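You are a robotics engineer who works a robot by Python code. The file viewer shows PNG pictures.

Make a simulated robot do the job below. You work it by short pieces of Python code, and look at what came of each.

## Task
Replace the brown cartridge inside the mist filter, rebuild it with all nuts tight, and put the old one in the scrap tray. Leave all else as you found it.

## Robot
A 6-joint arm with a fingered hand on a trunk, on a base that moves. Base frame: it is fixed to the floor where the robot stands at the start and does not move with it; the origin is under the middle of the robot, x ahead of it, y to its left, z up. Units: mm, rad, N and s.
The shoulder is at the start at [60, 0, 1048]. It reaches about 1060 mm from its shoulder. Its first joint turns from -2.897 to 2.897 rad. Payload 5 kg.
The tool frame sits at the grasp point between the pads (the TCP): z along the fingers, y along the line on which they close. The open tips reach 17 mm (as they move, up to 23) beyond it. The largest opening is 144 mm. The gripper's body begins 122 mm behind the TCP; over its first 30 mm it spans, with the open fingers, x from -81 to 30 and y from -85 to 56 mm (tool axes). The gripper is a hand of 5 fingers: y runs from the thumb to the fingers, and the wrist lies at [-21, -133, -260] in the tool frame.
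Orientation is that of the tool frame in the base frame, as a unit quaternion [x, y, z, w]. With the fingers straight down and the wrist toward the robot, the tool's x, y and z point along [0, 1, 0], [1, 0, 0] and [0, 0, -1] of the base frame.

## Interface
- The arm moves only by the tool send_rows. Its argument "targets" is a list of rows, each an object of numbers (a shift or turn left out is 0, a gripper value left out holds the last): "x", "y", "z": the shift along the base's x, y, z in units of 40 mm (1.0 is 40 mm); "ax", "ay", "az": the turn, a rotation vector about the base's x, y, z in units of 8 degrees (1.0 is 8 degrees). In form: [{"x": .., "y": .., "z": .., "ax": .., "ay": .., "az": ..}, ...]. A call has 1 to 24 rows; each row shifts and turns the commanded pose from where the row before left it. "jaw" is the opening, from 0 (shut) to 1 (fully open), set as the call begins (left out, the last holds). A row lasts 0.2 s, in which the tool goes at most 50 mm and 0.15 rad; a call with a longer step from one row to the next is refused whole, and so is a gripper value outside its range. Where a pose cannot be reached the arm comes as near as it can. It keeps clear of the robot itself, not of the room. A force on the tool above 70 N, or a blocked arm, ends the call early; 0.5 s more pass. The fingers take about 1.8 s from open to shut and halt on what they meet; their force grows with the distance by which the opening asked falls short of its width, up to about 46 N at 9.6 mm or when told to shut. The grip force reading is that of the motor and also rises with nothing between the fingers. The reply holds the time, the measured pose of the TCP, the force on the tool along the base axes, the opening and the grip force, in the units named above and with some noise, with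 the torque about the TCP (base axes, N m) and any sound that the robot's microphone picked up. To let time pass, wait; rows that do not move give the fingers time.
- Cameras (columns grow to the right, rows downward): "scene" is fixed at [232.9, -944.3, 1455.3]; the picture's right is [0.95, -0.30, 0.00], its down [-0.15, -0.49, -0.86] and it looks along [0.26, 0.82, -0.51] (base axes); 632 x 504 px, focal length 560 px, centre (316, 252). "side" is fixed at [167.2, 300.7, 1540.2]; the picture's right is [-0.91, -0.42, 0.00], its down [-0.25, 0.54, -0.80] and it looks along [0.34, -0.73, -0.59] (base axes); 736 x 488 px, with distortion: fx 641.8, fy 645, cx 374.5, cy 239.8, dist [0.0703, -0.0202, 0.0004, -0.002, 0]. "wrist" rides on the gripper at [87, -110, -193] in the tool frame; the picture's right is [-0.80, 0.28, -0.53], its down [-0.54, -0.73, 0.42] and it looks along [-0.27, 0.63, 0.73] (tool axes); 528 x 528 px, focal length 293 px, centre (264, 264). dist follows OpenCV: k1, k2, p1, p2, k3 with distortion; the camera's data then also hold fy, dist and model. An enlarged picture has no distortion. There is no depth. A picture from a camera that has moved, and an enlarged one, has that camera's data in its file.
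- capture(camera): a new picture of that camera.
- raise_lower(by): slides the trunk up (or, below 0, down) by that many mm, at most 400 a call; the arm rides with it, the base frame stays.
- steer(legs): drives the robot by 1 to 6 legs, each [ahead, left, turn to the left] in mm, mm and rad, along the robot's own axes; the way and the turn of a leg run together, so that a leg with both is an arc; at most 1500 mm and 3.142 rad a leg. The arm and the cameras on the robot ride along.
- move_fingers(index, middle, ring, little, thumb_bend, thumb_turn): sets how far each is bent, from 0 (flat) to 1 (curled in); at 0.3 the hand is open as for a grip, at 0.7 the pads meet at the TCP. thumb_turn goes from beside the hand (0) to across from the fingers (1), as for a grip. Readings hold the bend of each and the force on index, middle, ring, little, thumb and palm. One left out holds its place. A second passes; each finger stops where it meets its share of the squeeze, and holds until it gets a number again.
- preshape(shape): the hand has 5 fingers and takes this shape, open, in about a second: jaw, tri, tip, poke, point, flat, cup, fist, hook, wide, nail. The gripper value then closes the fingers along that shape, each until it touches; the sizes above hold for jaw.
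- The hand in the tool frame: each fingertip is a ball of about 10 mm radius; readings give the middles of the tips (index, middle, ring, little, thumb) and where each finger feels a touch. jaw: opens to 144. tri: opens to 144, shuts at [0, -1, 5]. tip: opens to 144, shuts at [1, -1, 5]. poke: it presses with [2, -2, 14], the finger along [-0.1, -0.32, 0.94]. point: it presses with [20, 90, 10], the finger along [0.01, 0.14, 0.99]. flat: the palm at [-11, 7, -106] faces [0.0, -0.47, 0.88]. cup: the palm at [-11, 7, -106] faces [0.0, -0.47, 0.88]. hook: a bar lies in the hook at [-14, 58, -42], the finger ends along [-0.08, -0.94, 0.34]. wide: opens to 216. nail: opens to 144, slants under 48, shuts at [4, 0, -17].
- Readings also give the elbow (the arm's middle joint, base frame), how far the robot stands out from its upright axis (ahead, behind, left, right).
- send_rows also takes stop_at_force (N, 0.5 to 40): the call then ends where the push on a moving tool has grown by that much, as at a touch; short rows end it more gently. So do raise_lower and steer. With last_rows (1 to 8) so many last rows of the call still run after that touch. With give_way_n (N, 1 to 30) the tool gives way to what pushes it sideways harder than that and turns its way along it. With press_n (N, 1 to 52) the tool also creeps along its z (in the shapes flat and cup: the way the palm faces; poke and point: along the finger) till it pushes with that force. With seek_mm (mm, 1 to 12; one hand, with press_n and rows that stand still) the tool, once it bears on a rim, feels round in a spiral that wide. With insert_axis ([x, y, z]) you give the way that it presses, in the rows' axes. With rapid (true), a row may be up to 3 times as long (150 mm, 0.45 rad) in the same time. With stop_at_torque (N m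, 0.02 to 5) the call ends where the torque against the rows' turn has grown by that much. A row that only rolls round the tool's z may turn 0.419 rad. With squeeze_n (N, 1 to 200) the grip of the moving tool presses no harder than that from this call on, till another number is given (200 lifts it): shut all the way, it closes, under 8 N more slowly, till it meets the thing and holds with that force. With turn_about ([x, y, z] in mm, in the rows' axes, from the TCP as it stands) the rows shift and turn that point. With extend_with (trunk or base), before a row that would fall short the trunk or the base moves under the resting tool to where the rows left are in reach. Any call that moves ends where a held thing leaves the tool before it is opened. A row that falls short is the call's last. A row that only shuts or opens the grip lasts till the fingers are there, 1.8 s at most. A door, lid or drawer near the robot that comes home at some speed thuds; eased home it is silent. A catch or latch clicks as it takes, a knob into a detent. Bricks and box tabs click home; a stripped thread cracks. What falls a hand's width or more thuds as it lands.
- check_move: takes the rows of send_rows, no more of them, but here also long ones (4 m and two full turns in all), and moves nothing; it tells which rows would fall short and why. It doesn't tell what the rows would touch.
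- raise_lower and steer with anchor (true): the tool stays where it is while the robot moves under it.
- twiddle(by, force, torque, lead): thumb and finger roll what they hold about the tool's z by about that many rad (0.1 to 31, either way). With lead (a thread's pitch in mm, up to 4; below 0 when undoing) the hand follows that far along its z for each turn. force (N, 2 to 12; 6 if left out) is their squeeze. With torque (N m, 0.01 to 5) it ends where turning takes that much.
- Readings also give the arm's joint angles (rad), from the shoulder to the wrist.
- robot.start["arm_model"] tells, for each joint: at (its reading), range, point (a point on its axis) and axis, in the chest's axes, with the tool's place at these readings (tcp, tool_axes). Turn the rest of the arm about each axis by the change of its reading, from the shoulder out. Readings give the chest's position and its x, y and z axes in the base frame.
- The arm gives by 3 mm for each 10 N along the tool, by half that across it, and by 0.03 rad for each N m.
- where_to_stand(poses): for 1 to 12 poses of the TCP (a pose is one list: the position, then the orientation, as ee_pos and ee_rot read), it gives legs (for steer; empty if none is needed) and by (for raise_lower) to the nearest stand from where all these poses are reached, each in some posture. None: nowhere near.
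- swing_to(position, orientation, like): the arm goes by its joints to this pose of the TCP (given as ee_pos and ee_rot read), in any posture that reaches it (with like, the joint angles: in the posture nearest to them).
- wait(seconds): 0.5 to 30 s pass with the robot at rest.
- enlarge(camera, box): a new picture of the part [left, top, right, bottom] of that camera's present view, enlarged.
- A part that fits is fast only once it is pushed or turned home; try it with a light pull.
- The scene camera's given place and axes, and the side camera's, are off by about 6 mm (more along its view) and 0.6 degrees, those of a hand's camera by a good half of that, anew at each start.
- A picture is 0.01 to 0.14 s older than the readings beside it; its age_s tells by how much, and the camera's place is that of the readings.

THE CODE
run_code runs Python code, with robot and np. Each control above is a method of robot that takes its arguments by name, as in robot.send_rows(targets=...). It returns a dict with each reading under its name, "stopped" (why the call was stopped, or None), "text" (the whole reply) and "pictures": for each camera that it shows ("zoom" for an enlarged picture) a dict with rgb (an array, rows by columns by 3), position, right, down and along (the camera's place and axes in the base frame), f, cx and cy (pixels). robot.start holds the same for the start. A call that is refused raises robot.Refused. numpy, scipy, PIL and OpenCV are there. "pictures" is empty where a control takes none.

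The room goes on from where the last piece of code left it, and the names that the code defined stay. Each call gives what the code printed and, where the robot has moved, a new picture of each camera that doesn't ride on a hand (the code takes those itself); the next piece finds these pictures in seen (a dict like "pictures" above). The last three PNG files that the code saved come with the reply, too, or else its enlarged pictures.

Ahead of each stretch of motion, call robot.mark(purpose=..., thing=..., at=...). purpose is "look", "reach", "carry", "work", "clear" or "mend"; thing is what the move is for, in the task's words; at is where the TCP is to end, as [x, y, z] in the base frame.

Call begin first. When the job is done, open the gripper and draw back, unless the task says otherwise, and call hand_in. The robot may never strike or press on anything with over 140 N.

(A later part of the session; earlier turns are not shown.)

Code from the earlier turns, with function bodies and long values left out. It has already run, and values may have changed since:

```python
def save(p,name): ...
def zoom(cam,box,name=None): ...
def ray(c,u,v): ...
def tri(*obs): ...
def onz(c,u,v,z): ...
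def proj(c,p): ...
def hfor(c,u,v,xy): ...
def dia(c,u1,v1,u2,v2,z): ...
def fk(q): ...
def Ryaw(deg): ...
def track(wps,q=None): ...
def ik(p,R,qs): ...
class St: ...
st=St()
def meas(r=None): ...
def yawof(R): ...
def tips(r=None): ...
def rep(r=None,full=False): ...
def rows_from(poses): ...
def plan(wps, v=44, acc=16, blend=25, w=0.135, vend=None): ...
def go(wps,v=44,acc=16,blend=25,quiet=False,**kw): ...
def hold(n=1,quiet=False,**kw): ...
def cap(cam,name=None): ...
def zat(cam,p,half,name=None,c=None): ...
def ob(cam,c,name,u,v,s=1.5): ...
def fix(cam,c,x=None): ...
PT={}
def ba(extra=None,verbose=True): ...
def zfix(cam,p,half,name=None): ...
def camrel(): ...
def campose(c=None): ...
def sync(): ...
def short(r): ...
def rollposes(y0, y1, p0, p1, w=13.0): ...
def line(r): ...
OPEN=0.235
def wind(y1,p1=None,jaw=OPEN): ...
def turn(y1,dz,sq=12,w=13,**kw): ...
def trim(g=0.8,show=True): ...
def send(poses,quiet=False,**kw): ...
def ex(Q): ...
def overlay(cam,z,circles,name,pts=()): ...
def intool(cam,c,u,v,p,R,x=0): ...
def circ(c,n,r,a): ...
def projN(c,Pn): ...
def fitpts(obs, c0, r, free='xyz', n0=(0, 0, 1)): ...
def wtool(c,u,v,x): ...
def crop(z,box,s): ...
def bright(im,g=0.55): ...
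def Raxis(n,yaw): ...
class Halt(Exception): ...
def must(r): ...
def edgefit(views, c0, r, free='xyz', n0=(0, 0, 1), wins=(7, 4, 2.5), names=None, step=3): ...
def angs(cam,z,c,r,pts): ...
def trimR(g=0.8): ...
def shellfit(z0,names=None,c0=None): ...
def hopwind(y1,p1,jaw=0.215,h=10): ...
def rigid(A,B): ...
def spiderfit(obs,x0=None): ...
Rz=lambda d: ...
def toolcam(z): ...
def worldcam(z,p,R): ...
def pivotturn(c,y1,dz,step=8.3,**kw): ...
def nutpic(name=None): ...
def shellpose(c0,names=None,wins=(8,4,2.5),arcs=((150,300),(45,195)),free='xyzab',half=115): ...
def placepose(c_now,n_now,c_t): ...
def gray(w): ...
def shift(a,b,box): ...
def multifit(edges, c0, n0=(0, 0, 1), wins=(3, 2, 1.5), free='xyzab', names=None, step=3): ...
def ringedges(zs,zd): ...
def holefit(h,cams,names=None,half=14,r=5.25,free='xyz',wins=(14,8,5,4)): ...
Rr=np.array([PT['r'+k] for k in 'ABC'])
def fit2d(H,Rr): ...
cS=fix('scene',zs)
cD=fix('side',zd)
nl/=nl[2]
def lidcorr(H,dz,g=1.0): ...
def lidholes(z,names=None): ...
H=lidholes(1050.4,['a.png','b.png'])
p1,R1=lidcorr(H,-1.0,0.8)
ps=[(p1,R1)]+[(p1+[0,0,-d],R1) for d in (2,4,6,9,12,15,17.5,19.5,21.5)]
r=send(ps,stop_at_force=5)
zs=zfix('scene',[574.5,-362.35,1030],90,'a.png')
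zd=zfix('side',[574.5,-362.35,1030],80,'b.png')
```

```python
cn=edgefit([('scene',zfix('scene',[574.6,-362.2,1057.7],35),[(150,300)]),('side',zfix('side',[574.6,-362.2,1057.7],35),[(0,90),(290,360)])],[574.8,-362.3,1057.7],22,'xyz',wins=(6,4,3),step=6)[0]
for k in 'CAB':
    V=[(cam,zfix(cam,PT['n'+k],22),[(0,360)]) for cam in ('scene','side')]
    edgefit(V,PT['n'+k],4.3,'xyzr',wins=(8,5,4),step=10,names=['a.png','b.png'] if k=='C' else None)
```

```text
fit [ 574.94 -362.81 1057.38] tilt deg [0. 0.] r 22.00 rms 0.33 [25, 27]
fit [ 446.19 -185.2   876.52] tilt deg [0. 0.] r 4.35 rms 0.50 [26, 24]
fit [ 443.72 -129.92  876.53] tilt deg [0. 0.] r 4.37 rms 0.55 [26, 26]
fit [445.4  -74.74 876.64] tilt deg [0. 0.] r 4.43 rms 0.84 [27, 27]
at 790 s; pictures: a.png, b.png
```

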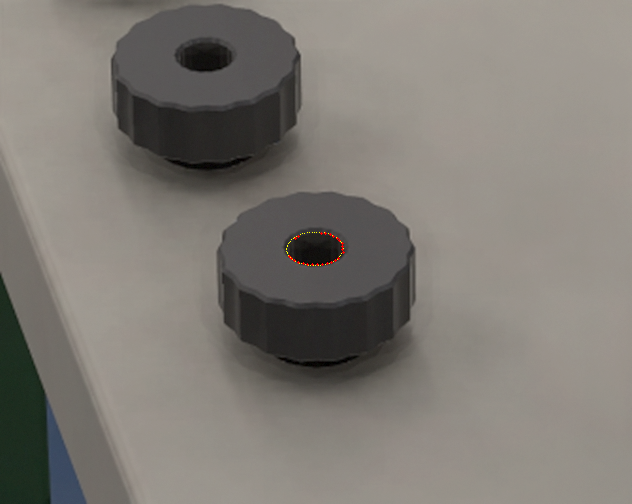

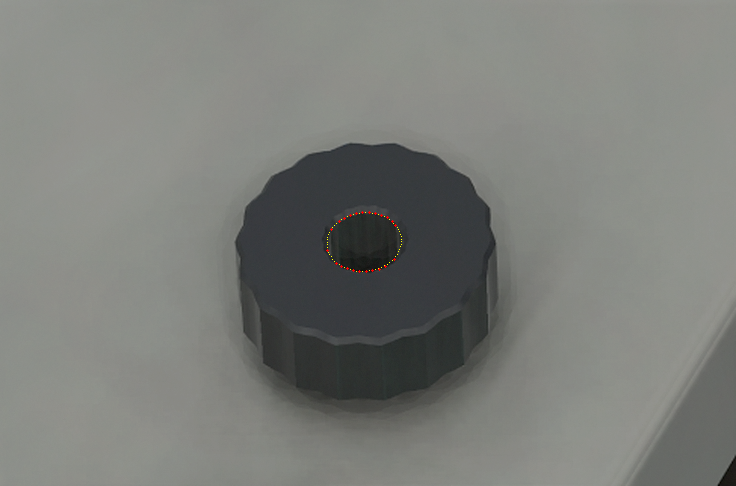

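```python
robot.mark(purpose="clear",thing="lid",at=[575,-362,1092])
r=must(hold(2,quiet=True,jaw=0.42)); line(r)
N=np.r_[PT['nC'][:2],878.6]
robot.mark(purpose="reach",thing="black nut",at=N.tolist())
p0=st.p.copy()
r=must(go([([p0[0],p0[1],1095],-33),([488,-235,1095],0),([N[0],N[1],1020],22),([N[0],N[1],935],30)],blend=[20,35,30]))
r=robot.preshape(shape='tip'); st.r=r; short(r); print(campose()[0],st.p)
```

```text
t=792.4 [ 576.  -361.6 1050.4] yaw -35.0 F [-0.1, 0.6, 0.3] T [0.03, -0.02, 0.0] w 61.7 ff 0.0 0.0 
t=795.8 pos [ 446.8 -185.9  933.2] cmd [ 446.18 -185.36  935.  ] yaw 29.8 tilt [0.06 0.1 ] F [-0.1, -0.4, -0.3] T [0.03, -0.01, 0.01] w 61.4 ff [0.0, 0.0, 0.0, 0.0, 0.0, 0.0]  
clock: 796.7; ee_pos: [446.6, -185.8, 933.3]; wrist_force: [0.5, -0.1, -0.2]; torque: [0.01, 0.01, -0.03]; width: 141.8; finger forces: [0.0, 0.1, 0.1, 0.1, 0.0, 0.0] | yaw 29.6 tilt [-0.06 -0.1 ] | stopped None
[ 445.39 -185.34  933.2 ] [ 446.18 -185.36  935.  ]
at 797 s; pictures: scene, side
```

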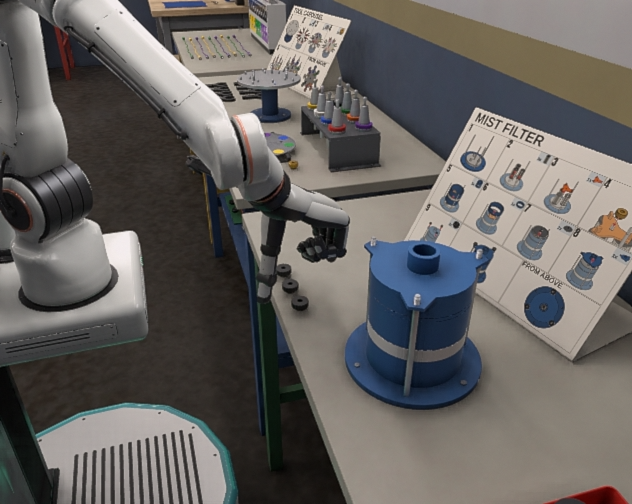

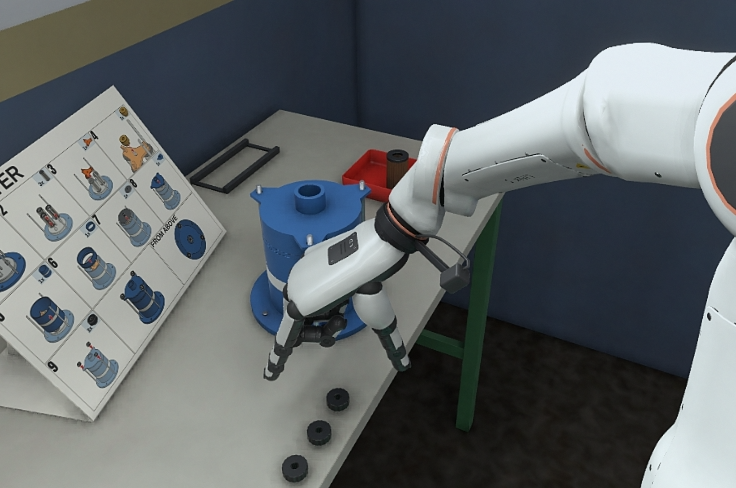

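```python
trim(0.8); trimR(0.7)
N[2]=879.0
r=must(go([(N+[0,0,12],30),(N,30)],v=14,acc=4,blend=6,jaw=0.3)); print(r['fingertips'])
r=must(hold(2,quiet=True,jaw=0,squeeze_n=13)); short(r); print(r['fingertips'])
z=zfix('scene',PT['nC'],30,'a.png'); z=zfix('side',PT['nC'],30,'b.png')
```

```text
trim [-0.18 -0.21 -1.75]
trimR [-0.01  0.04 -0.29]
t=798.6 pos [ 445.6 -185.2  879.4] cmd [ 446.18 -185.36  879.  ] yaw 30.2 tilt [-0.2   0.11] F [0.1, 0.6, 0.1] T [-0.03, -0.03, 0.01] w 45.7 ff [0.1, 0.0, 0.1, 0.0, 0.0, 0.1]  
[[1.5, 27.7, 5.5], [-13.5, -5.7, -68.7], [-35.4, -10.3, -79.0], [-51.4, -11.9, -88.4], [0.1, -32.1, 2.4]]
clock: 800.3; ee_pos: [445.6, -185.2, 879.5]; wrist_force: [-0.7, 0.9, -0.2]; mean force: [0.17, -0.04, 0.04]; torque: [0.03, -0.02, -0.02]; width: 24.8; finger forces: [12.0, 0.0, 0.0, 0.0, 12.0, 0.1]; touch: [[0.5, 12.8, 5.5], -, -, -, [-0.1, -15.9, 3.4]]; joints allow a turn about the tool's z of: [0.698, -1.047] | yaw 30.2 tilt [-0.2   0.11] | stopped None
[[1.4, 19.8, 5.1], [-11.9, -4.7, -77.2], [-35.0, -9.1, -85.8], [-51.5, -9.8, -95.8], [0.3, -23.8, 3.5]]
at 800 s; pictures: scene, side, a.png, b.png
```

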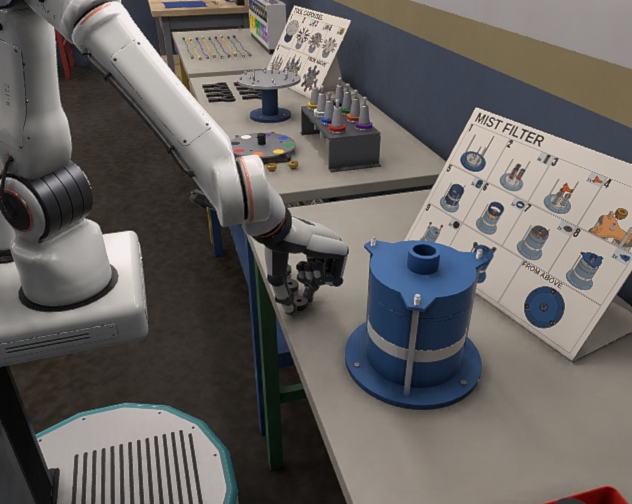

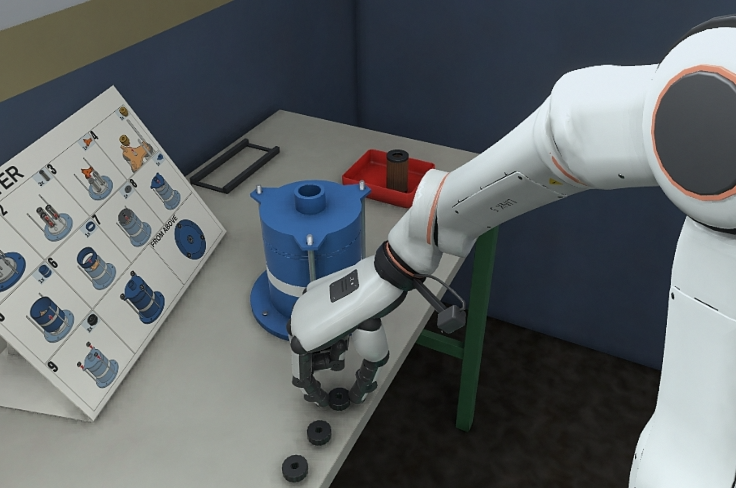

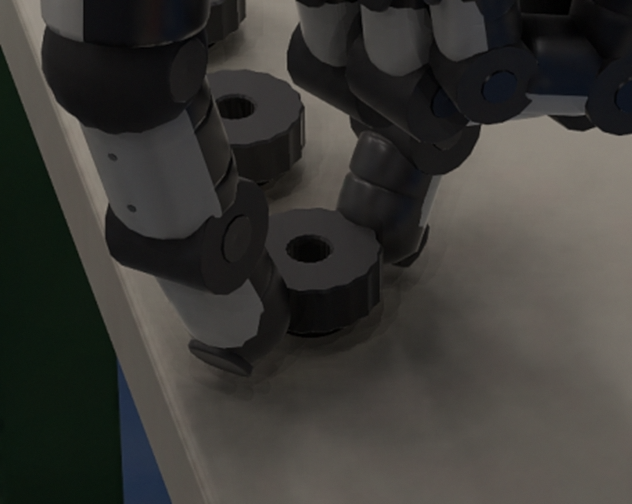

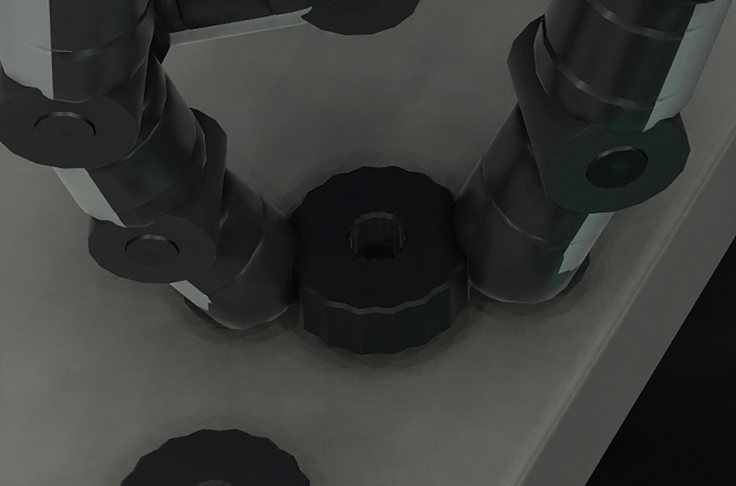

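```python
def nutover(k,yaw,via):
    R_=Ryaw(yaw); off=0.3*R_[:,0]-1.5*R_[:,1]      # nut's middle in the pinch
    T=np.r_[(PT['r'+k]-off)[:2],1067.]
    robot.mark(purpose="carry",thing="black nut",at=[T[0],T[1],1055.])
    p0=st.p.copy()
    ps=plan([([p0[0],p0[1],985],None)]+via+[([T[0],T[1],1090],yaw),(T,yaw)],v=40,acc=10,blend=[30]*(1+len(via))+[18])
    r=must(send(ps)); short(r)
def nutmeas(k,names=('a.png','b.png'),c0=None,wins=(14,9,5,4)):
    pm,Rm=meas(); c0=pm+0.3*Rm[:,0]-1.5*Rm[:,1]+[0,0,-3] if c0 is None else np.array(c0,float)
    V=[(cam,zfix(cam,c0-[0,0,10],24),[(0,360)]) for cam in ('scene','side')]
    c=edgefit(V,c0,4.36,'xyz',wins=wins,step=10,names=list(names))[0]
    print('nut - rod',c-PT['r'+k],' nut - tcp',c-pm); return c
nutover('C',39,[([452,-215,1090],32)])
c=nutmeas('C')
```

```text
t=803.8 pos [ 531.3 -436.7 1067.7] cmd [ 530.11 -436.57 1067.  ] yaw 39.3 tilt [-0.06  0.41] F [-0.2, 0.1, -0.2] T [0.0, -0.03, 0.03] w 24.8 ff [11.8, 0.0, 0.0, 0.1, 11.7, 0.0]  
clock: 803.8; ee_pos: [531.3, -436.7, 1067.7]; wrist_force: [-0.2, 0.1, -0.2]; torque: [0.0, -0.03, 0.03]; width: 24.8; finger forces: [11.8, 0.0, 0.0, 0.1, 11.7, 0.0]; touch: [[0.6, 13.4, 5.5], -, -, -, [-0.1, -15.0, 3.5]]; joints allow a turn about the tool's z of: [3.491, -0.349] | yaw 39.3 tilt [-0.06  0.41] | stopped None
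fit [ 529.01 -437.19 1065.7 ] tilt deg [0. 0.] r 4.36 rms 1.52 [16, 37]
nut - rod [ 0.26  0.09 22.69]  nut - tcp [-2.29 -0.49 -2.  ]
at 804 s; pictures: scene, side, a.png, b.png
```

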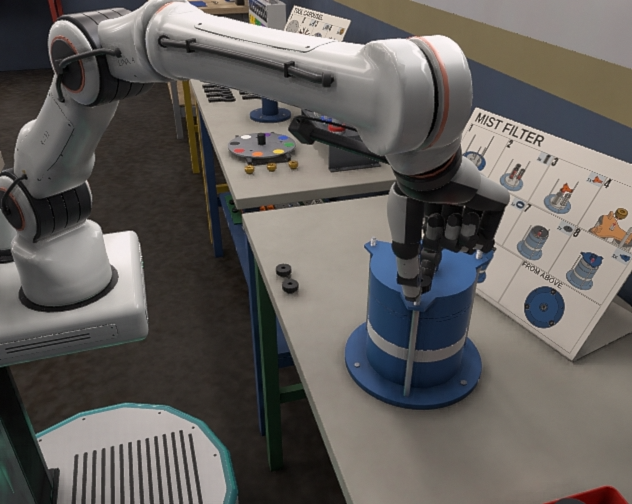

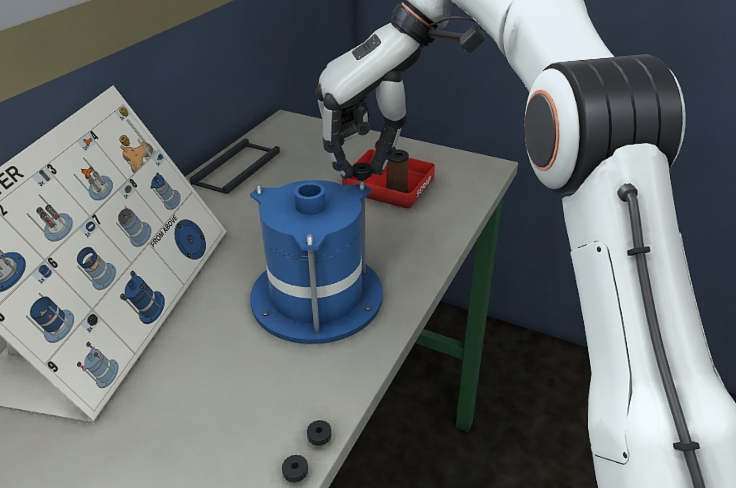

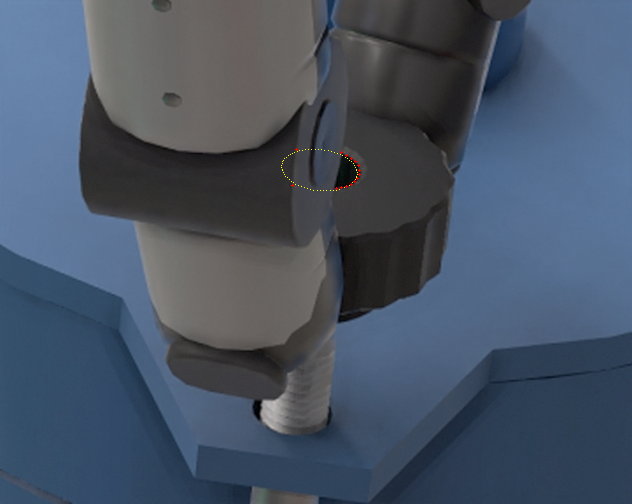

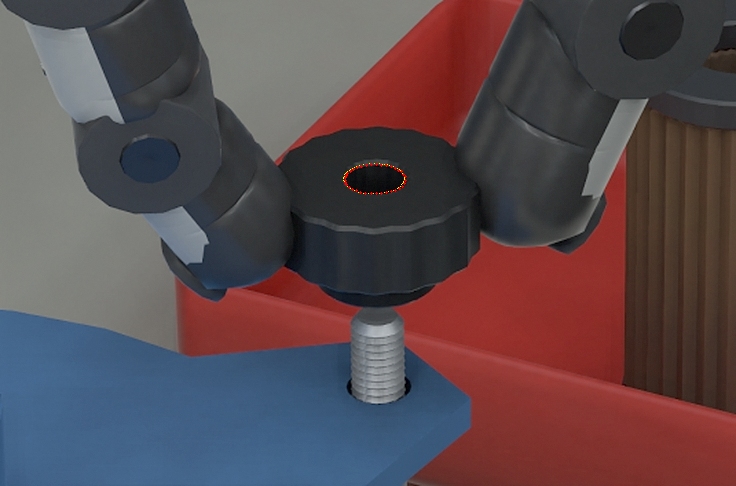

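```python
def nutdown(k,c,depth=17):
    e=np.r_[(PT['r'+k]-c)[:2],0]; p0=st.p.copy()
    ds=[3,6,8,10,12,13.5,15,16.5,18]; ps=[(p0+e+[0,0,-d],st.R.copy()) for d in ds if d<=depth+1]
    r=send(ps,stop_at_force=2.5); short(r); return r
r=nutdown('C',c)
c=nutmeas('C',c0=np.r_[PT['rC'][:2],meas()[0][2]-2],wins=(9,5,4))
```

```text
t=806.2 pos [ 530.  -438.1 1053.1] cmd [ 529.85 -436.67 1053.12] yaw 39.3 tilt [-0.11  0.31] F [-0.3, -0.3, 2.0] T [0.0, -0.01, 0.0] w 24.8 ff [11.9, 0.0, 0.1, 0.1, 12.4, 0.1] STOP: stopped in row 9: the force on the tool changed by as much as was asked; the commanded pose now lies on the row's line, as far along as the tool got
clock: 806.2; ee_pos: [530.0, -438.1, 1053.1]; wrist_force: [-0.3, -0.3, 2.0]; torque: [0.0, -0.01, 0.0]; width: 24.8; finger forces: [11.9, 0.0, 0.1, 0.1, 12.4, 0.1]; touch: [[2.1, 12.9, 3.9], -, -, -, [0.3, -14.7, 4.3]]; joints allow a turn about the tool's z of: [3.491, -0.349]; stopped in row 9: the force on the tool changed by as much as was asked; the commanded pose now lies on the row's line, as far along as the tool got | yaw 39.3 tilt [-0.11  0.31] | stopped stopped in row 9: the force on the tool changed by as much as was asked; the commanded pose now lies on the row's line, as far along as the tool got
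fit [ 529.09 -437.41 1051.05] tilt deg [0. 0.] r 4.36 rms 0.56 [10, 37]
nut - rod [ 0.34 -0.13  8.04]  nut - tcp [-0.91  0.69 -2.05]
at 806 s; pictures: scene, side, a.png, b.png
```

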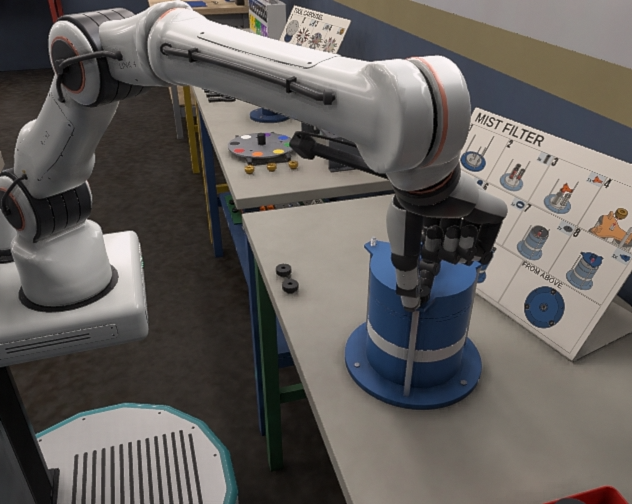

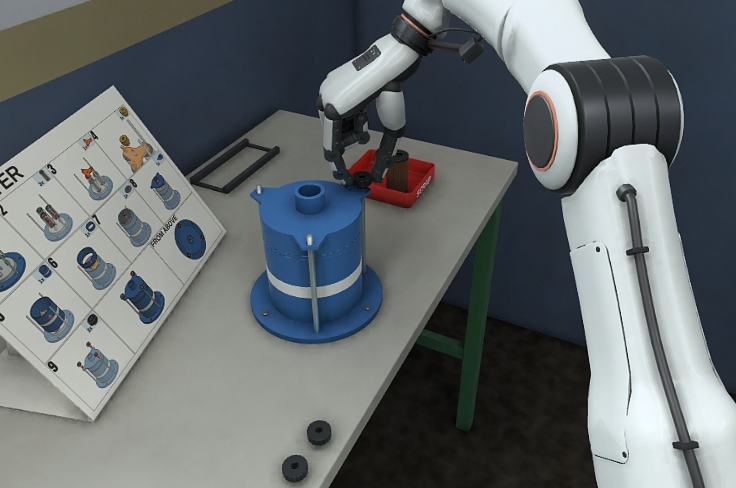

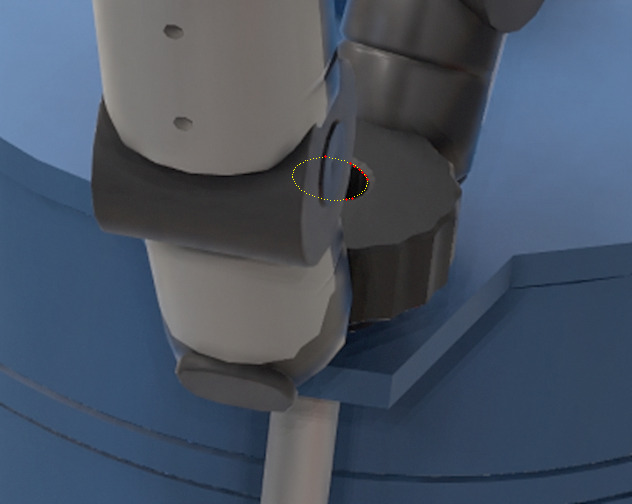

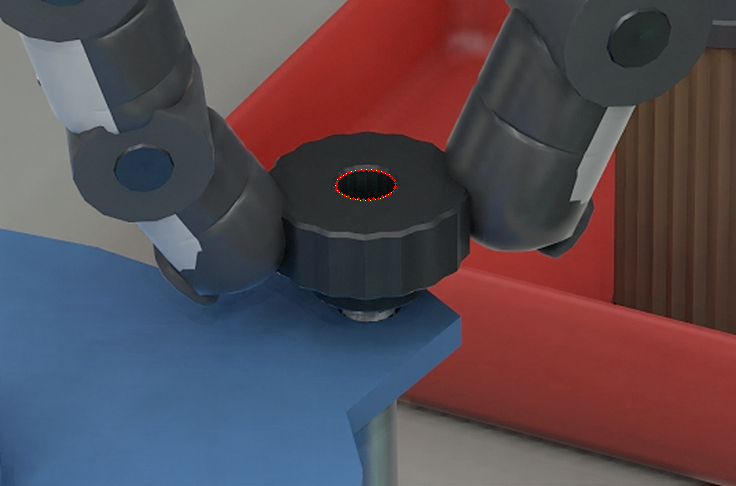

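```python
print(st.r['joint angles'])
ps=rollposes(39,-110,st.p,st.p)
print(robot.check_move(targets=rows_from(ps))['text'])
```

```text
[0.956, 0.656, 0.0, 0.986, 0.038, 1.895, -2.278]
every row is in reach
fingertips at the last pose, as now bent (base frame): [[523.0, -456.0, 1048.0], [519.0, -428.0, 1137.0], [499.0, -418.0, 1146.0], [482.0, -412.0, 1153.0], [537.0, -414.0, 1049.0]]
at 806 s; pictures: scene, side
```

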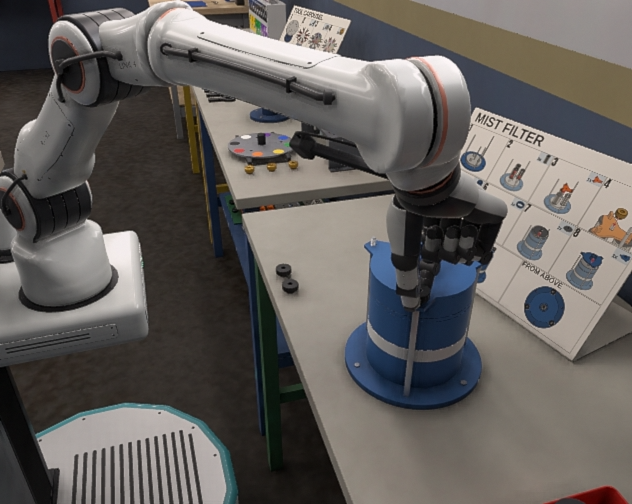

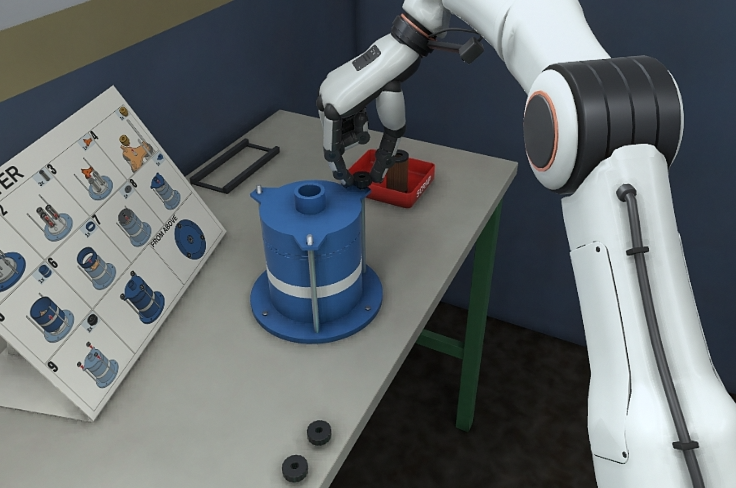

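```python
qn=np.array(st.r['joint angles'])
for k,ys in (('C',(39,20,0,-20,-40,-60,-83,-100,-115)),('A',(50,25,0,-25,-50,-75,-95,-110)),('B',(32,0,-30,-60,-90,-118))):
    print(k); track([(np.r_[PT['r'+k][:2],1052],y) for y in ys],qn)
```

```text
C
[ 528.75 -437.28 1052.  ] 39 [ 0.96  0.65  0.    0.99  0.04  1.88 -2.27] err 0.0 elbow [ 201. -201. 1304.] 
[ 528.75 -437.28 1052.  ] 20 [ 0.96  0.5   0.    1.24  0.2   1.53 -1.91] err 0.0 elbow [ 175. -166. 1340.] 
[ 528.75 -437.28 1052.  ] 0 [ 0.94  0.36  0.    1.44  0.28  1.2  -1.51] err 0.0 elbow [ 154. -129. 1365.] 
[ 528.75 -437.28 1052.  ] -20 [ 0.89  0.25  0.    1.58  0.21  0.92 -1.01] err 0.0 elbow [ 139.  -97. 1380.] 
[ 528.75 -437.28 1052.  ] -40 [ 0.81  0.19  0.    1.66 -0.09  0.76 -0.37] err 0.0 elbow [ 132.  -76. 1387.] 
[ 528.75 -437.28 1052.  ] -60 [ 0.71  0.19  0.    1.67 -0.52  0.81  0.3 ] err 0.0 elbow [ 137.  -67. 1388.] 
[ 528.75 -437.28 1052.  ] -83 [ 0.62  0.25  0.    1.59 -0.88  1.09  0.8 ] err 0.0 elbow [ 160.  -72. 1381.] 
[ 528.75 -437.28 1052.  ] -100 [ 0.57  0.33  0.    1.47 -1.04  1.36  1.01] err 0.0 elbow [ 187.  -82. 1369.] 
[ 528.75 -437.28 1052.  ] -115 [ 0.55  0.43  0.    1.33 -1.14  1.61  1.12] err 0.0 elbow [ 215.  -95. 1353.] 
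A
[ 532.36 -285.34 1052.  ] 50 [ 0.78  0.36  0.    1.44  0.12  1.74 -2.31] err 0.0 elbow [ 173. -113. 1365.] 
[ 532.36 -285.34 1052.  ] 25 [ 0.79  0.19  0.    1.66  0.29  1.35 -1.84] err 0.0 elbow [ 134.  -74. 1387.] 
[ 532.36 -285.34 1052.  ] 0 [ 0.73  0.05  0.    1.83  0.31  0.98 -1.29] err 0.0 elbow [ 100.  -37. 1399.] 
[ 532.36 -285.34 1052.  ] -25 [ 0.63 -0.05  0.    1.94  0.01  0.73 -0.5 ] err 0.0 elbow [  77.  -12. 1403.] 
[ 532.36 -285.34 1052.  ] -50 [ 0.49 -0.06  0.    1.95 -0.57  0.79  0.4 ] err 0.0 elbow [  75.   -8. 1403.] 
[ 532.36 -285.34 1052.  ] -75 [ 0.37  0.02  0.    1.86 -0.94  1.11  0.94] err 0.0 elbow [ 102.  -16. 1400.] 
[ 532.36 -285.34 1052.  ] -95 [ 0.31  0.13  0.    1.74 -1.09  1.42  1.17] err 0.0 elbow [ 139.  -25. 1393.] 
[ 532.36 -285.34 1052.  ] -110 [ 0.3   0.22  0.    1.62 -1.16  1.66  1.27] err 0.0 elbow [ 170.  -34. 1384.] 
B
[ 662.46 -364.44 1052.  ] 32 [ 0.74  0.73  0.    0.87  0.13  1.65 -1.86] err 0.0 elbow [ 256. -177. 1285.] 
[ 662.46 -364.44 1052.  ] 0 [ 0.69  0.48  0.    1.26  0.2   1.09 -1.19] err 0.0 elbow [ 212. -125. 1343.] 
[ 662.46 -364.44 1052.  ] -30 [ 0.59  0.37  0.    1.42 -0.16  0.82 -0.31] err 0.0 elbow [ 196.  -90. 1363.] 
[ 662.46 -364.44 1052.  ] -60 [ 0.46  0.39  0.    1.39 -0.72  0.99  0.53] err 0.0 elbow [ 212.  -76. 1360.] 
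[ 662.46 -364.44 1052.  ] -90 [ 0.38  0.54  0.    1.17 -1.06  1.46  0.93] err 0.0 elbow [ 259.  -79. 1331.] 
[ 662.46 -364.44 1052.  ] -118 [ 0.35  0.79  0.    0.76 -1.33  2.05  0.99] err 0.0 elbow [ 322.  -96. 1268.]
at 806 s; pictures: none, as the robot has not moved
```

```python
robot.mark(purpose="work",thing="black nut",at=[529,-437.3,1050])
cax=st.p+(c-meas()[0])
r=pivotturn(cax,-105,-0.7,stop_at_torque=0.15)
def nuttop(k,z0,names=None,cams=('side',)):
    c0=np.r_[PT['r'+k][:2]+[0.2,0],z0]
    V=[(cam,zfix(cam,c0-[0,0,6],22),[(0,360)]) for cam in cams]
    return edgefit(V,c0,4.36,'z',wins=(9,5,4),step=10,names=names)[0][2]
z=zfix('side',np.r_[PT['rC'][:2],1045],24,'a.png'); z=zfix('scene',np.r_[PT['rC'][:2],1045],24,'b.png')
```

```text
t=810.5 [ 529.8 -436.5 1052.4] yaw -105.1 F [-0.5, -1.7, -0.1] T [-0.04, 0.02, 0.03] w 24.8 ff 12.9 10.8
at 810 s; pictures: scene, side, a.png, b.png
```

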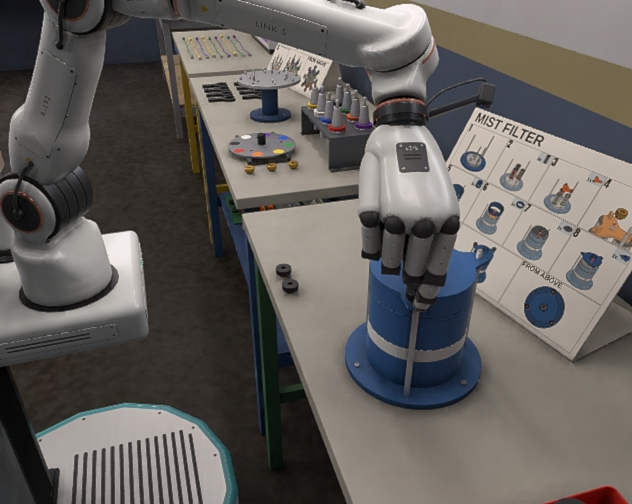

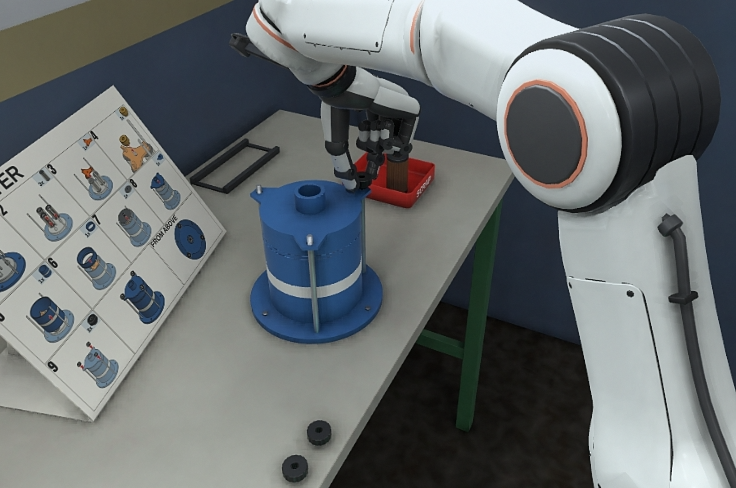

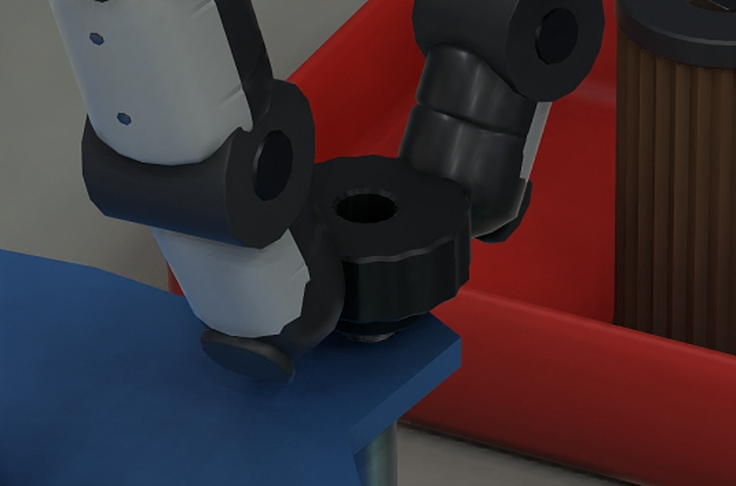

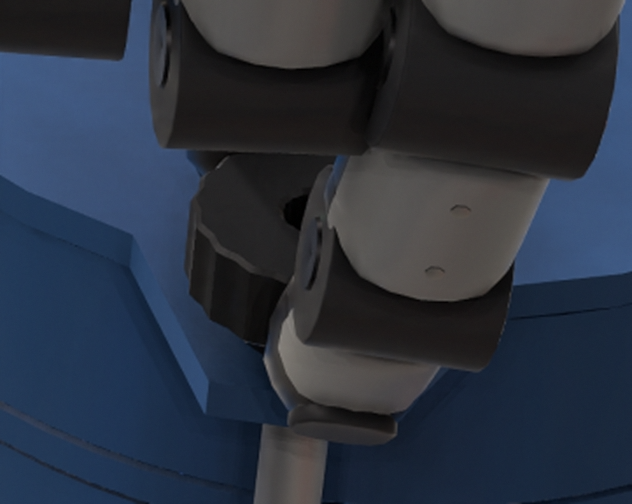

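```python
print(OPEN)
def strokes(k,y0,y1,ztop,nmax,names=None):
    ax=PT['r'+k][:2]+[0.2,0]
    for i in range(nmax):
        zt=max(ztop+1.8,1050.2)
        must(wind(y0,np.r_[ax,zt]))
        e=meas()[0]-st.p
        h=nuttop(k,ztop-0.5,names)+0.55; print('   top %.2f'%h,'pose err',e)
        if abs(h-ztop)<1.5: ztop=h
        if np.abs(e).max()>1.3: st.p=st.p+0.7*e
        p_t=np.r_[ax,max(ztop+1.8,1050.2)]
        r=send([(p_t,st.R.copy())]*(1 if np.linalg.norm(p_t-st.p)<0.3 else 2)+rollposes(y0,y1,p_t,p_t+[0,0,-0.5 if p_t[2]>1050.6 else 0]),quiet=True,jaw=0,squeeze_n=14,stop_at_torque=0.15) if np.linalg.norm(p_t-st.p)>=0.8 else turn(y1,-0.5 if st.p[2]>1050.6 else 0,sq=14,stop_at_torque=0.15)
        if np.linalg.norm(p_t-st.p)>=0.8: line(r)
        if r['stopped']: print('STOPPED',r['stopped']); return ztop,True
        ztop-=1.25*(y0-y1)/360
    return ztop,False
zt,done=strokes('C',39,-105,1051.1,2,['a.png'])
```

```text
0.235
  t=814.6 [ 530.3 -438.5 1052.7] yaw 38.9 F [-0.3, -0.4, -0.2] T [0.05, 0.02, -0.02] w 31.6 ff 0.1 0.0 
fit [ 528.95 -437.28 1050.7 ] tilt deg [0. 0.] r 4.36 rms 0.63 [35]
   top 1051.25 pose err [ 1.35 -1.22 -0.2 ]
  t=823.2 [ 529.1 -435.6 1054.7] yaw 38.9 F [-1.1, -0.2, -0.3] T [-0.02, 0.01, 0.03] w 32.8 ff 0.1 0.0 
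fit [ 528.95 -437.28 1050.2 ] tilt deg [0. 0.] r 4.36 rms 0.62 [37]
   top 1050.75 pose err [0.15 1.68 2.15]
at 827 s; pictures: scene, side, a.png
```

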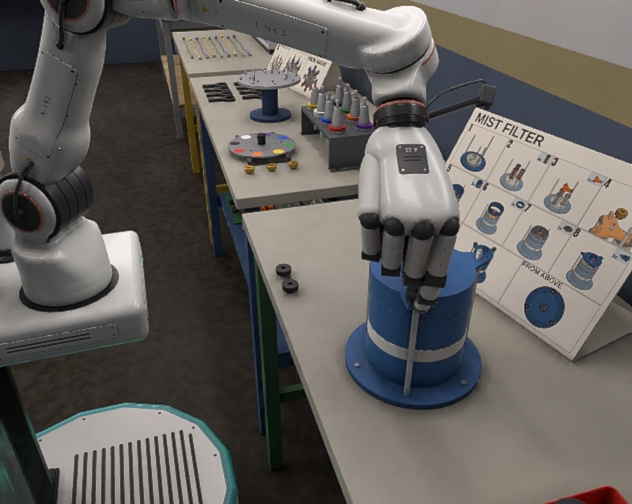

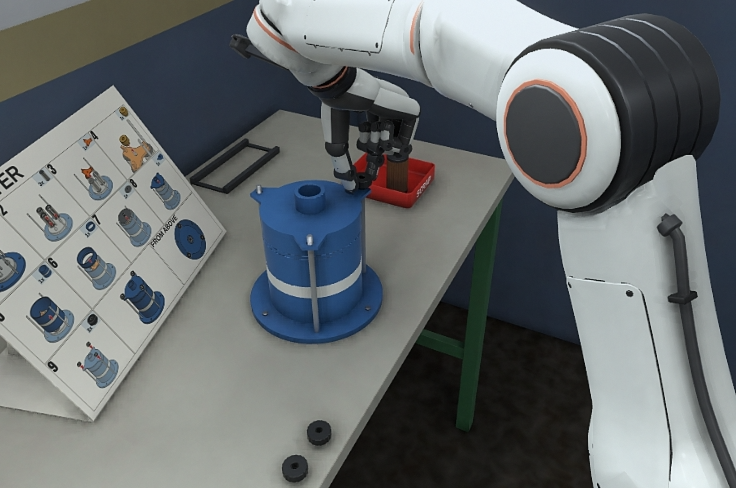

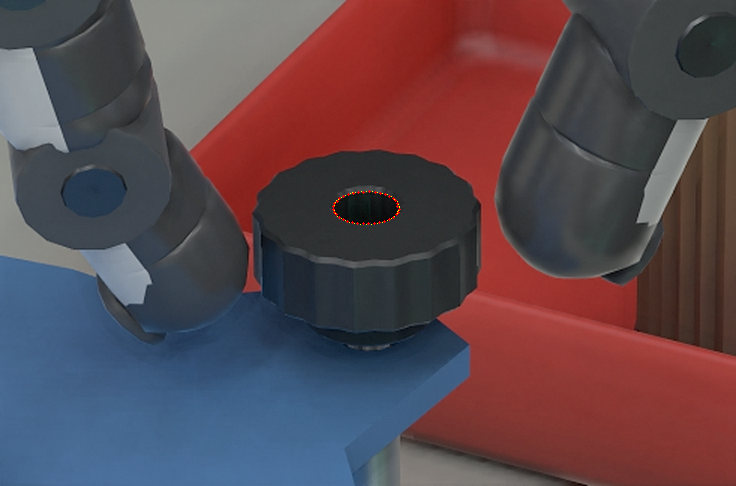

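```python
line(st.r)
EH=[]
def strokes(k,y0,y1,ztop,nmax,names=None,cams=('side',)):
    ax=PT['r'+k][:2]+[0.2,0]
    for i in range(nmax):
        e0=meas()[0]-st.p
        if len(EH)>=2:                      # take out only a lasting offset, on the way
            em=np.mean(EH[-3:],0)
            if np.abs(em).max()>1.0: st.p=st.p+0.7*em; EH.clear()
        must(wind(y0,np.r_[ax,max(ztop+1.6,1050.0)],jaw=0.25))
        e=meas()[0]-st.p; EH.append(e)
        h=nuttop(k,ztop-0.5,names,cams)+0.55; print('   top %.2f'%h,'pose err',e)
        if abs(h-ztop)<1.5: ztop=h
        r=turn(y1,-0.5 if st.p[2]>1050.5 else 0,sq=14,stop_at_torque=0.15)
        if r['stopped']: return ztop,True
        ztop-=1.25*(y0-y1)/360
    return ztop,False
zt,done=strokes('C',39,-105,zt,6,['a.png']); print(zt,done); short(st.r)
z=zfix('side',np.r_[PT['rC'][:2],1042],24,'b.png')
```

```text
t=826.8 [ 529.1 -437.  1050.9] yaw -105.4 F [4.5, -1.7, 1.0] T [-0.03, -0.03, 0.02] w 24.1 ff 13.2 12.9 
  t=832.3 [ 527.4 -437.4 1052.2] yaw 39.2 F [0.5, 0.3, 0.4] T [0.02, -0.02, -0.02] w 36.5 ff 0.0 0.1 
fit [ 528.95 -437.28 1049.72] tilt deg [0. 0.] r 4.36 rms 0.59 [37]
   top 1050.27 pose err [-1.55 -0.12  0.35]
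  t=836.5 [ 528.8 -437.  1050.4] yaw -105.3 F [4.8, -1.5, 0.8] T [-0.03, 0.03, -0.03] w 23.3 ff 14.6 13.3 
  t=841.6 [ 526.9 -436.8 1050.1] yaw 38.8 F [-0.1, 0.7, 2.0] T [0.03, -0.01, -0.01] w 36.1 ff 0.0 0.0 
fit [ 528.95 -437.28 1049.19] tilt deg [0. 0.] r 4.36 rms 0.60 [37]
   top 1049.74 pose err [-2.05  0.48 -1.27]
  t=845.5 [ 528.2 -437.8 1050.4] yaw -105.4 F [5.3, -0.6, -0.9] T [0.0, -0.05, 0.01] w 23.5 ff 12.7 13.2 
  t=850.5 [ 528.2 -437.8 1050.3] yaw 38.9 F [1.1, -0.2, 0.9] T [0.04, 0.02, -0.04] w 38.2 ff 0.0 0.0 
fit [ 528.95 -437.28 1048.71] tilt deg [0. 0.] r 4.36 rms 0.54 [37]
   top 1049.26 pose err [-0.75 -0.52 -0.54]
  t=854.6 [ 530.2 -437.  1049.7] yaw -104.9 F [0.4, 2.2, 0.2] T [-0.04, 0.02, 0.0] w 23.8 ff 12.0 13.7 
  t=858.8 [ 529.  -437.9 1049.6] yaw 39.1 F [-0.8, 0.5, 0.3] T [0.03, 0.05, -0.01] w 36.1 ff 0.0 0.1 
fit [ 528.95 -437.28 1048.17] tilt deg [0. 0.] r 4.36 rms 0.59 [37]
   top 1048.72 pose err [ 0.05 -0.62 -0.76]
  t=863.5 [ 528.8 -437.5 1049.3] yaw -104.9 F [0.2, 2.5, 0.0] T [0.02, -0.02, -0.02] w 22.8 ff 11.3 14.0 
  t=868.4 [ 528.2 -438.1 1049.5] yaw 39.1 F [0.1, -0.1, 0.3] T [-0.01, 0.02, -0.02] w 34.5 ff 0.1 0.1 
fit [ 528.95 -437.28 1047.65] tilt deg [0. 0.] r 4.36 rms 0.53 [34]
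   top 1048.20 pose err [-0.75 -0.82 -0.5 ]
  t=872.4 [ 529.3 -437.6 1049.3] yaw -105.2 F [2.7, -2.1, -0.1] T [-0.05, 0.0, 0.04] w 21.5 ff 14.2 12.8 
  t=876.4 [ 527.4 -437.6 1050.1] yaw 38.9 F [1.7, 0.0, 1.0] T [0.01, 0.03, -0.02] w 35.5 ff 0.9 0.0 
fit [ 528.95 -437.28 1047.17] tilt deg [0. 0.] r 4.36 rms 0.50 [35]
   top 1047.72 pose err [-1.55 -0.32  0.1 ]
  t=881.1 [ 528.4 -436.9 1049.4] yaw -105.2 F [2.3, 0.4, 0.0] T [-0.02, -0.01, 0.16] w 24.5 ff 12.4 12.8 
1047.2235223758712 False
clock: 881.1; ee_pos: [528.4, -436.9, 1049.4]; wrist_force: [2.3, 0.4, 0.0]; torque: [-0.02, -0.01, 0.16]; width: 24.5; finger forces: [12.4, 0.0, 0.1, 0.0, 12.8, 0.1]; touch: [[-0.9, 15.2, 6.6], -, -, -, [1.1, -13.9, 3.6]]; joints allow a turn about the tool's z of: [1.047, -2.967] | yaw -105.2 tilt [ 0.52 -0.42] | stopped None
at 881 s; pictures: scene, side, a.png, b.png
```

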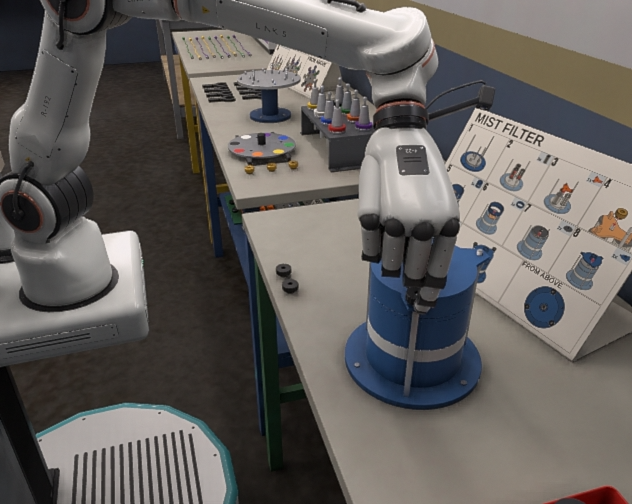

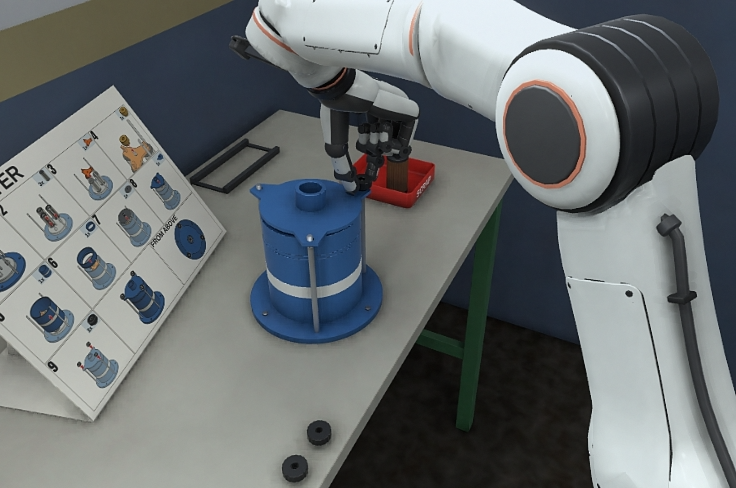

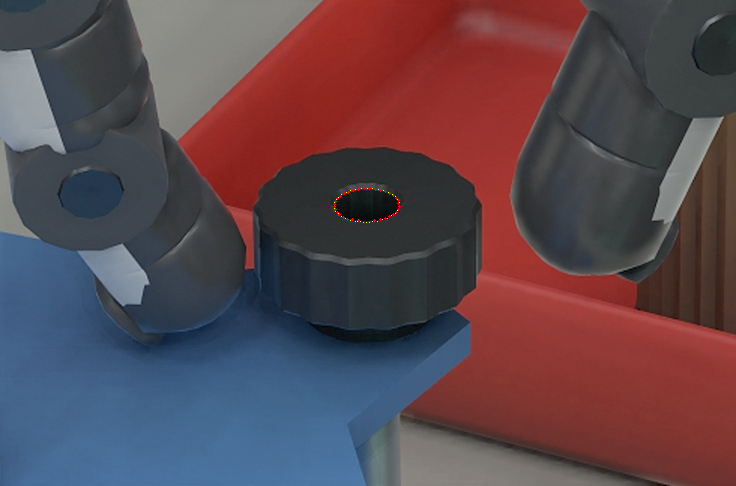

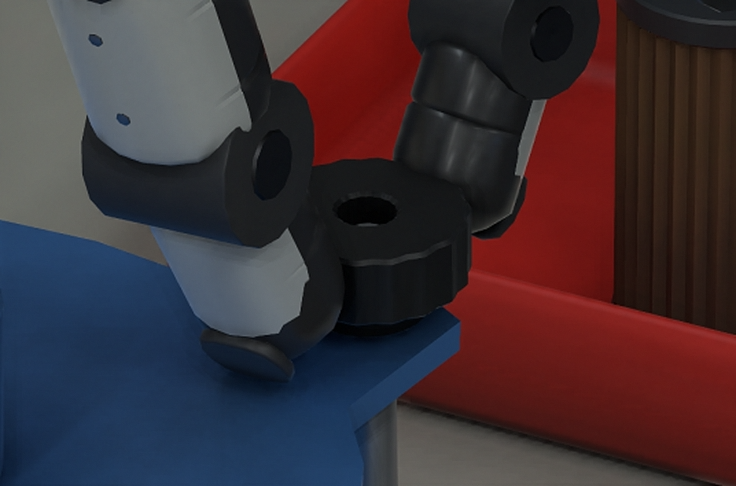

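```python
zs=zfix('scene',[574.5,-362.35,1025],90,'a.png'); zd=zfix('side',[574.5,-362.35,1025],80,'b.png'); z=zfix('side',np.r_[PT['rA'][:2],1030],24,'c.png')
```

```text
at 881 s; pictures: a.png, b.png, c.png
```

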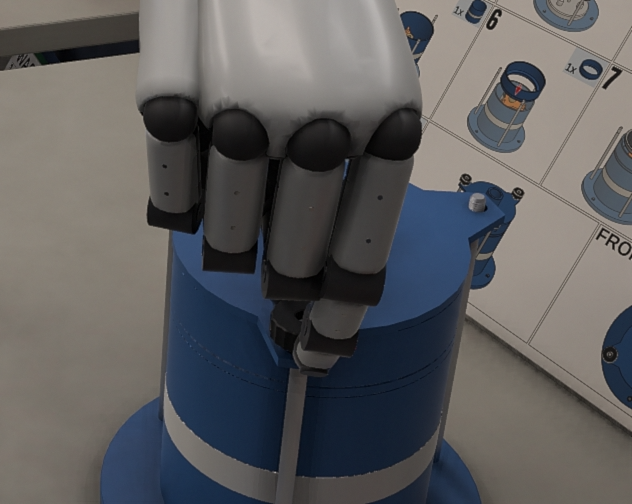

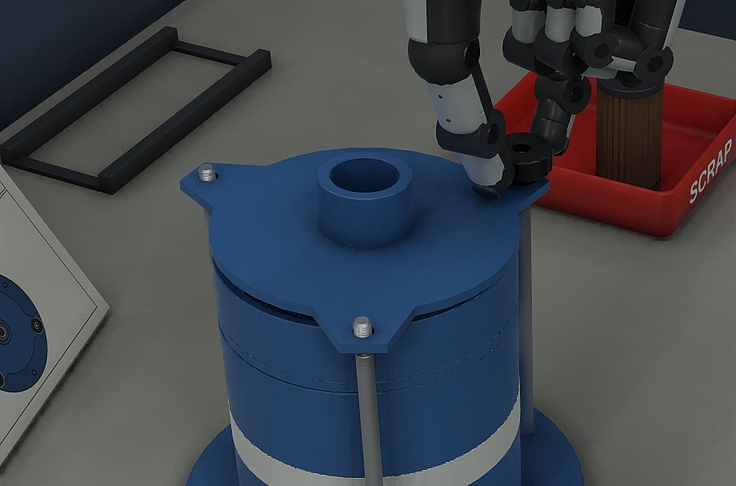

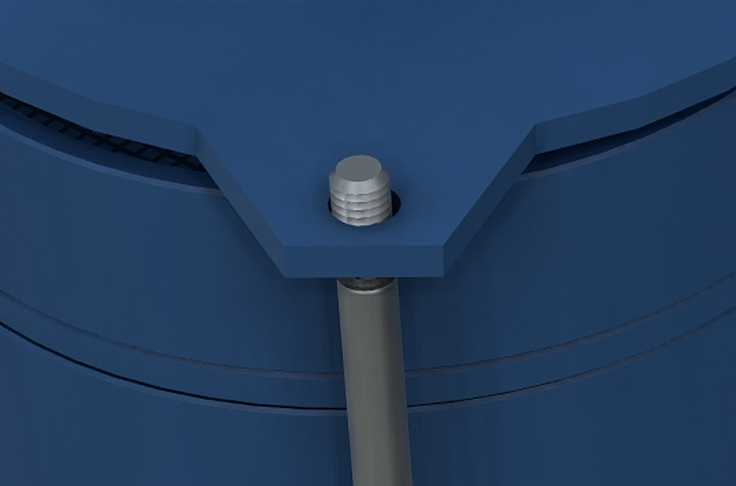

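```python
h0=nuttop('C',1046.7,['c.png'])+0.55; print(h0)
robot.mark(purpose="mend",thing="black nut",at=[529,-437.3,1050.3])
r=send(rollposes(yawof(st.R),5,st.p,st.p+[0,0,0.35],w=11),quiet=True); line(r)
zd=zfix('side',[574.5,-362.35,1025],80,'a.png'); z=zfix('side',np.r_[PT['rA'][:2],1030],24,'b.png')
h1=nuttop('C',1047.1,['c.png'])+0.55; print(h1)
```

```text
fit [ 528.95 -437.28 1046.68] tilt deg [0. 0.] r 4.36 rms 0.50 [31]
1047.2319877123653
  t=884.0 [ 528.3 -436.  1049.5] yaw 4.9 F [-0.5, -0.6, -0.5] T [-0.01, 0.05, -0.05] w 24.5 ff 11.4 12.5 
fit [ 528.95 -437.28 1047.04] tilt deg [0. 0.] r 4.36 rms 0.61 [34]
1047.593219106758
at 884 s; pictures: scene, side, a.png, b.png, c.png
```

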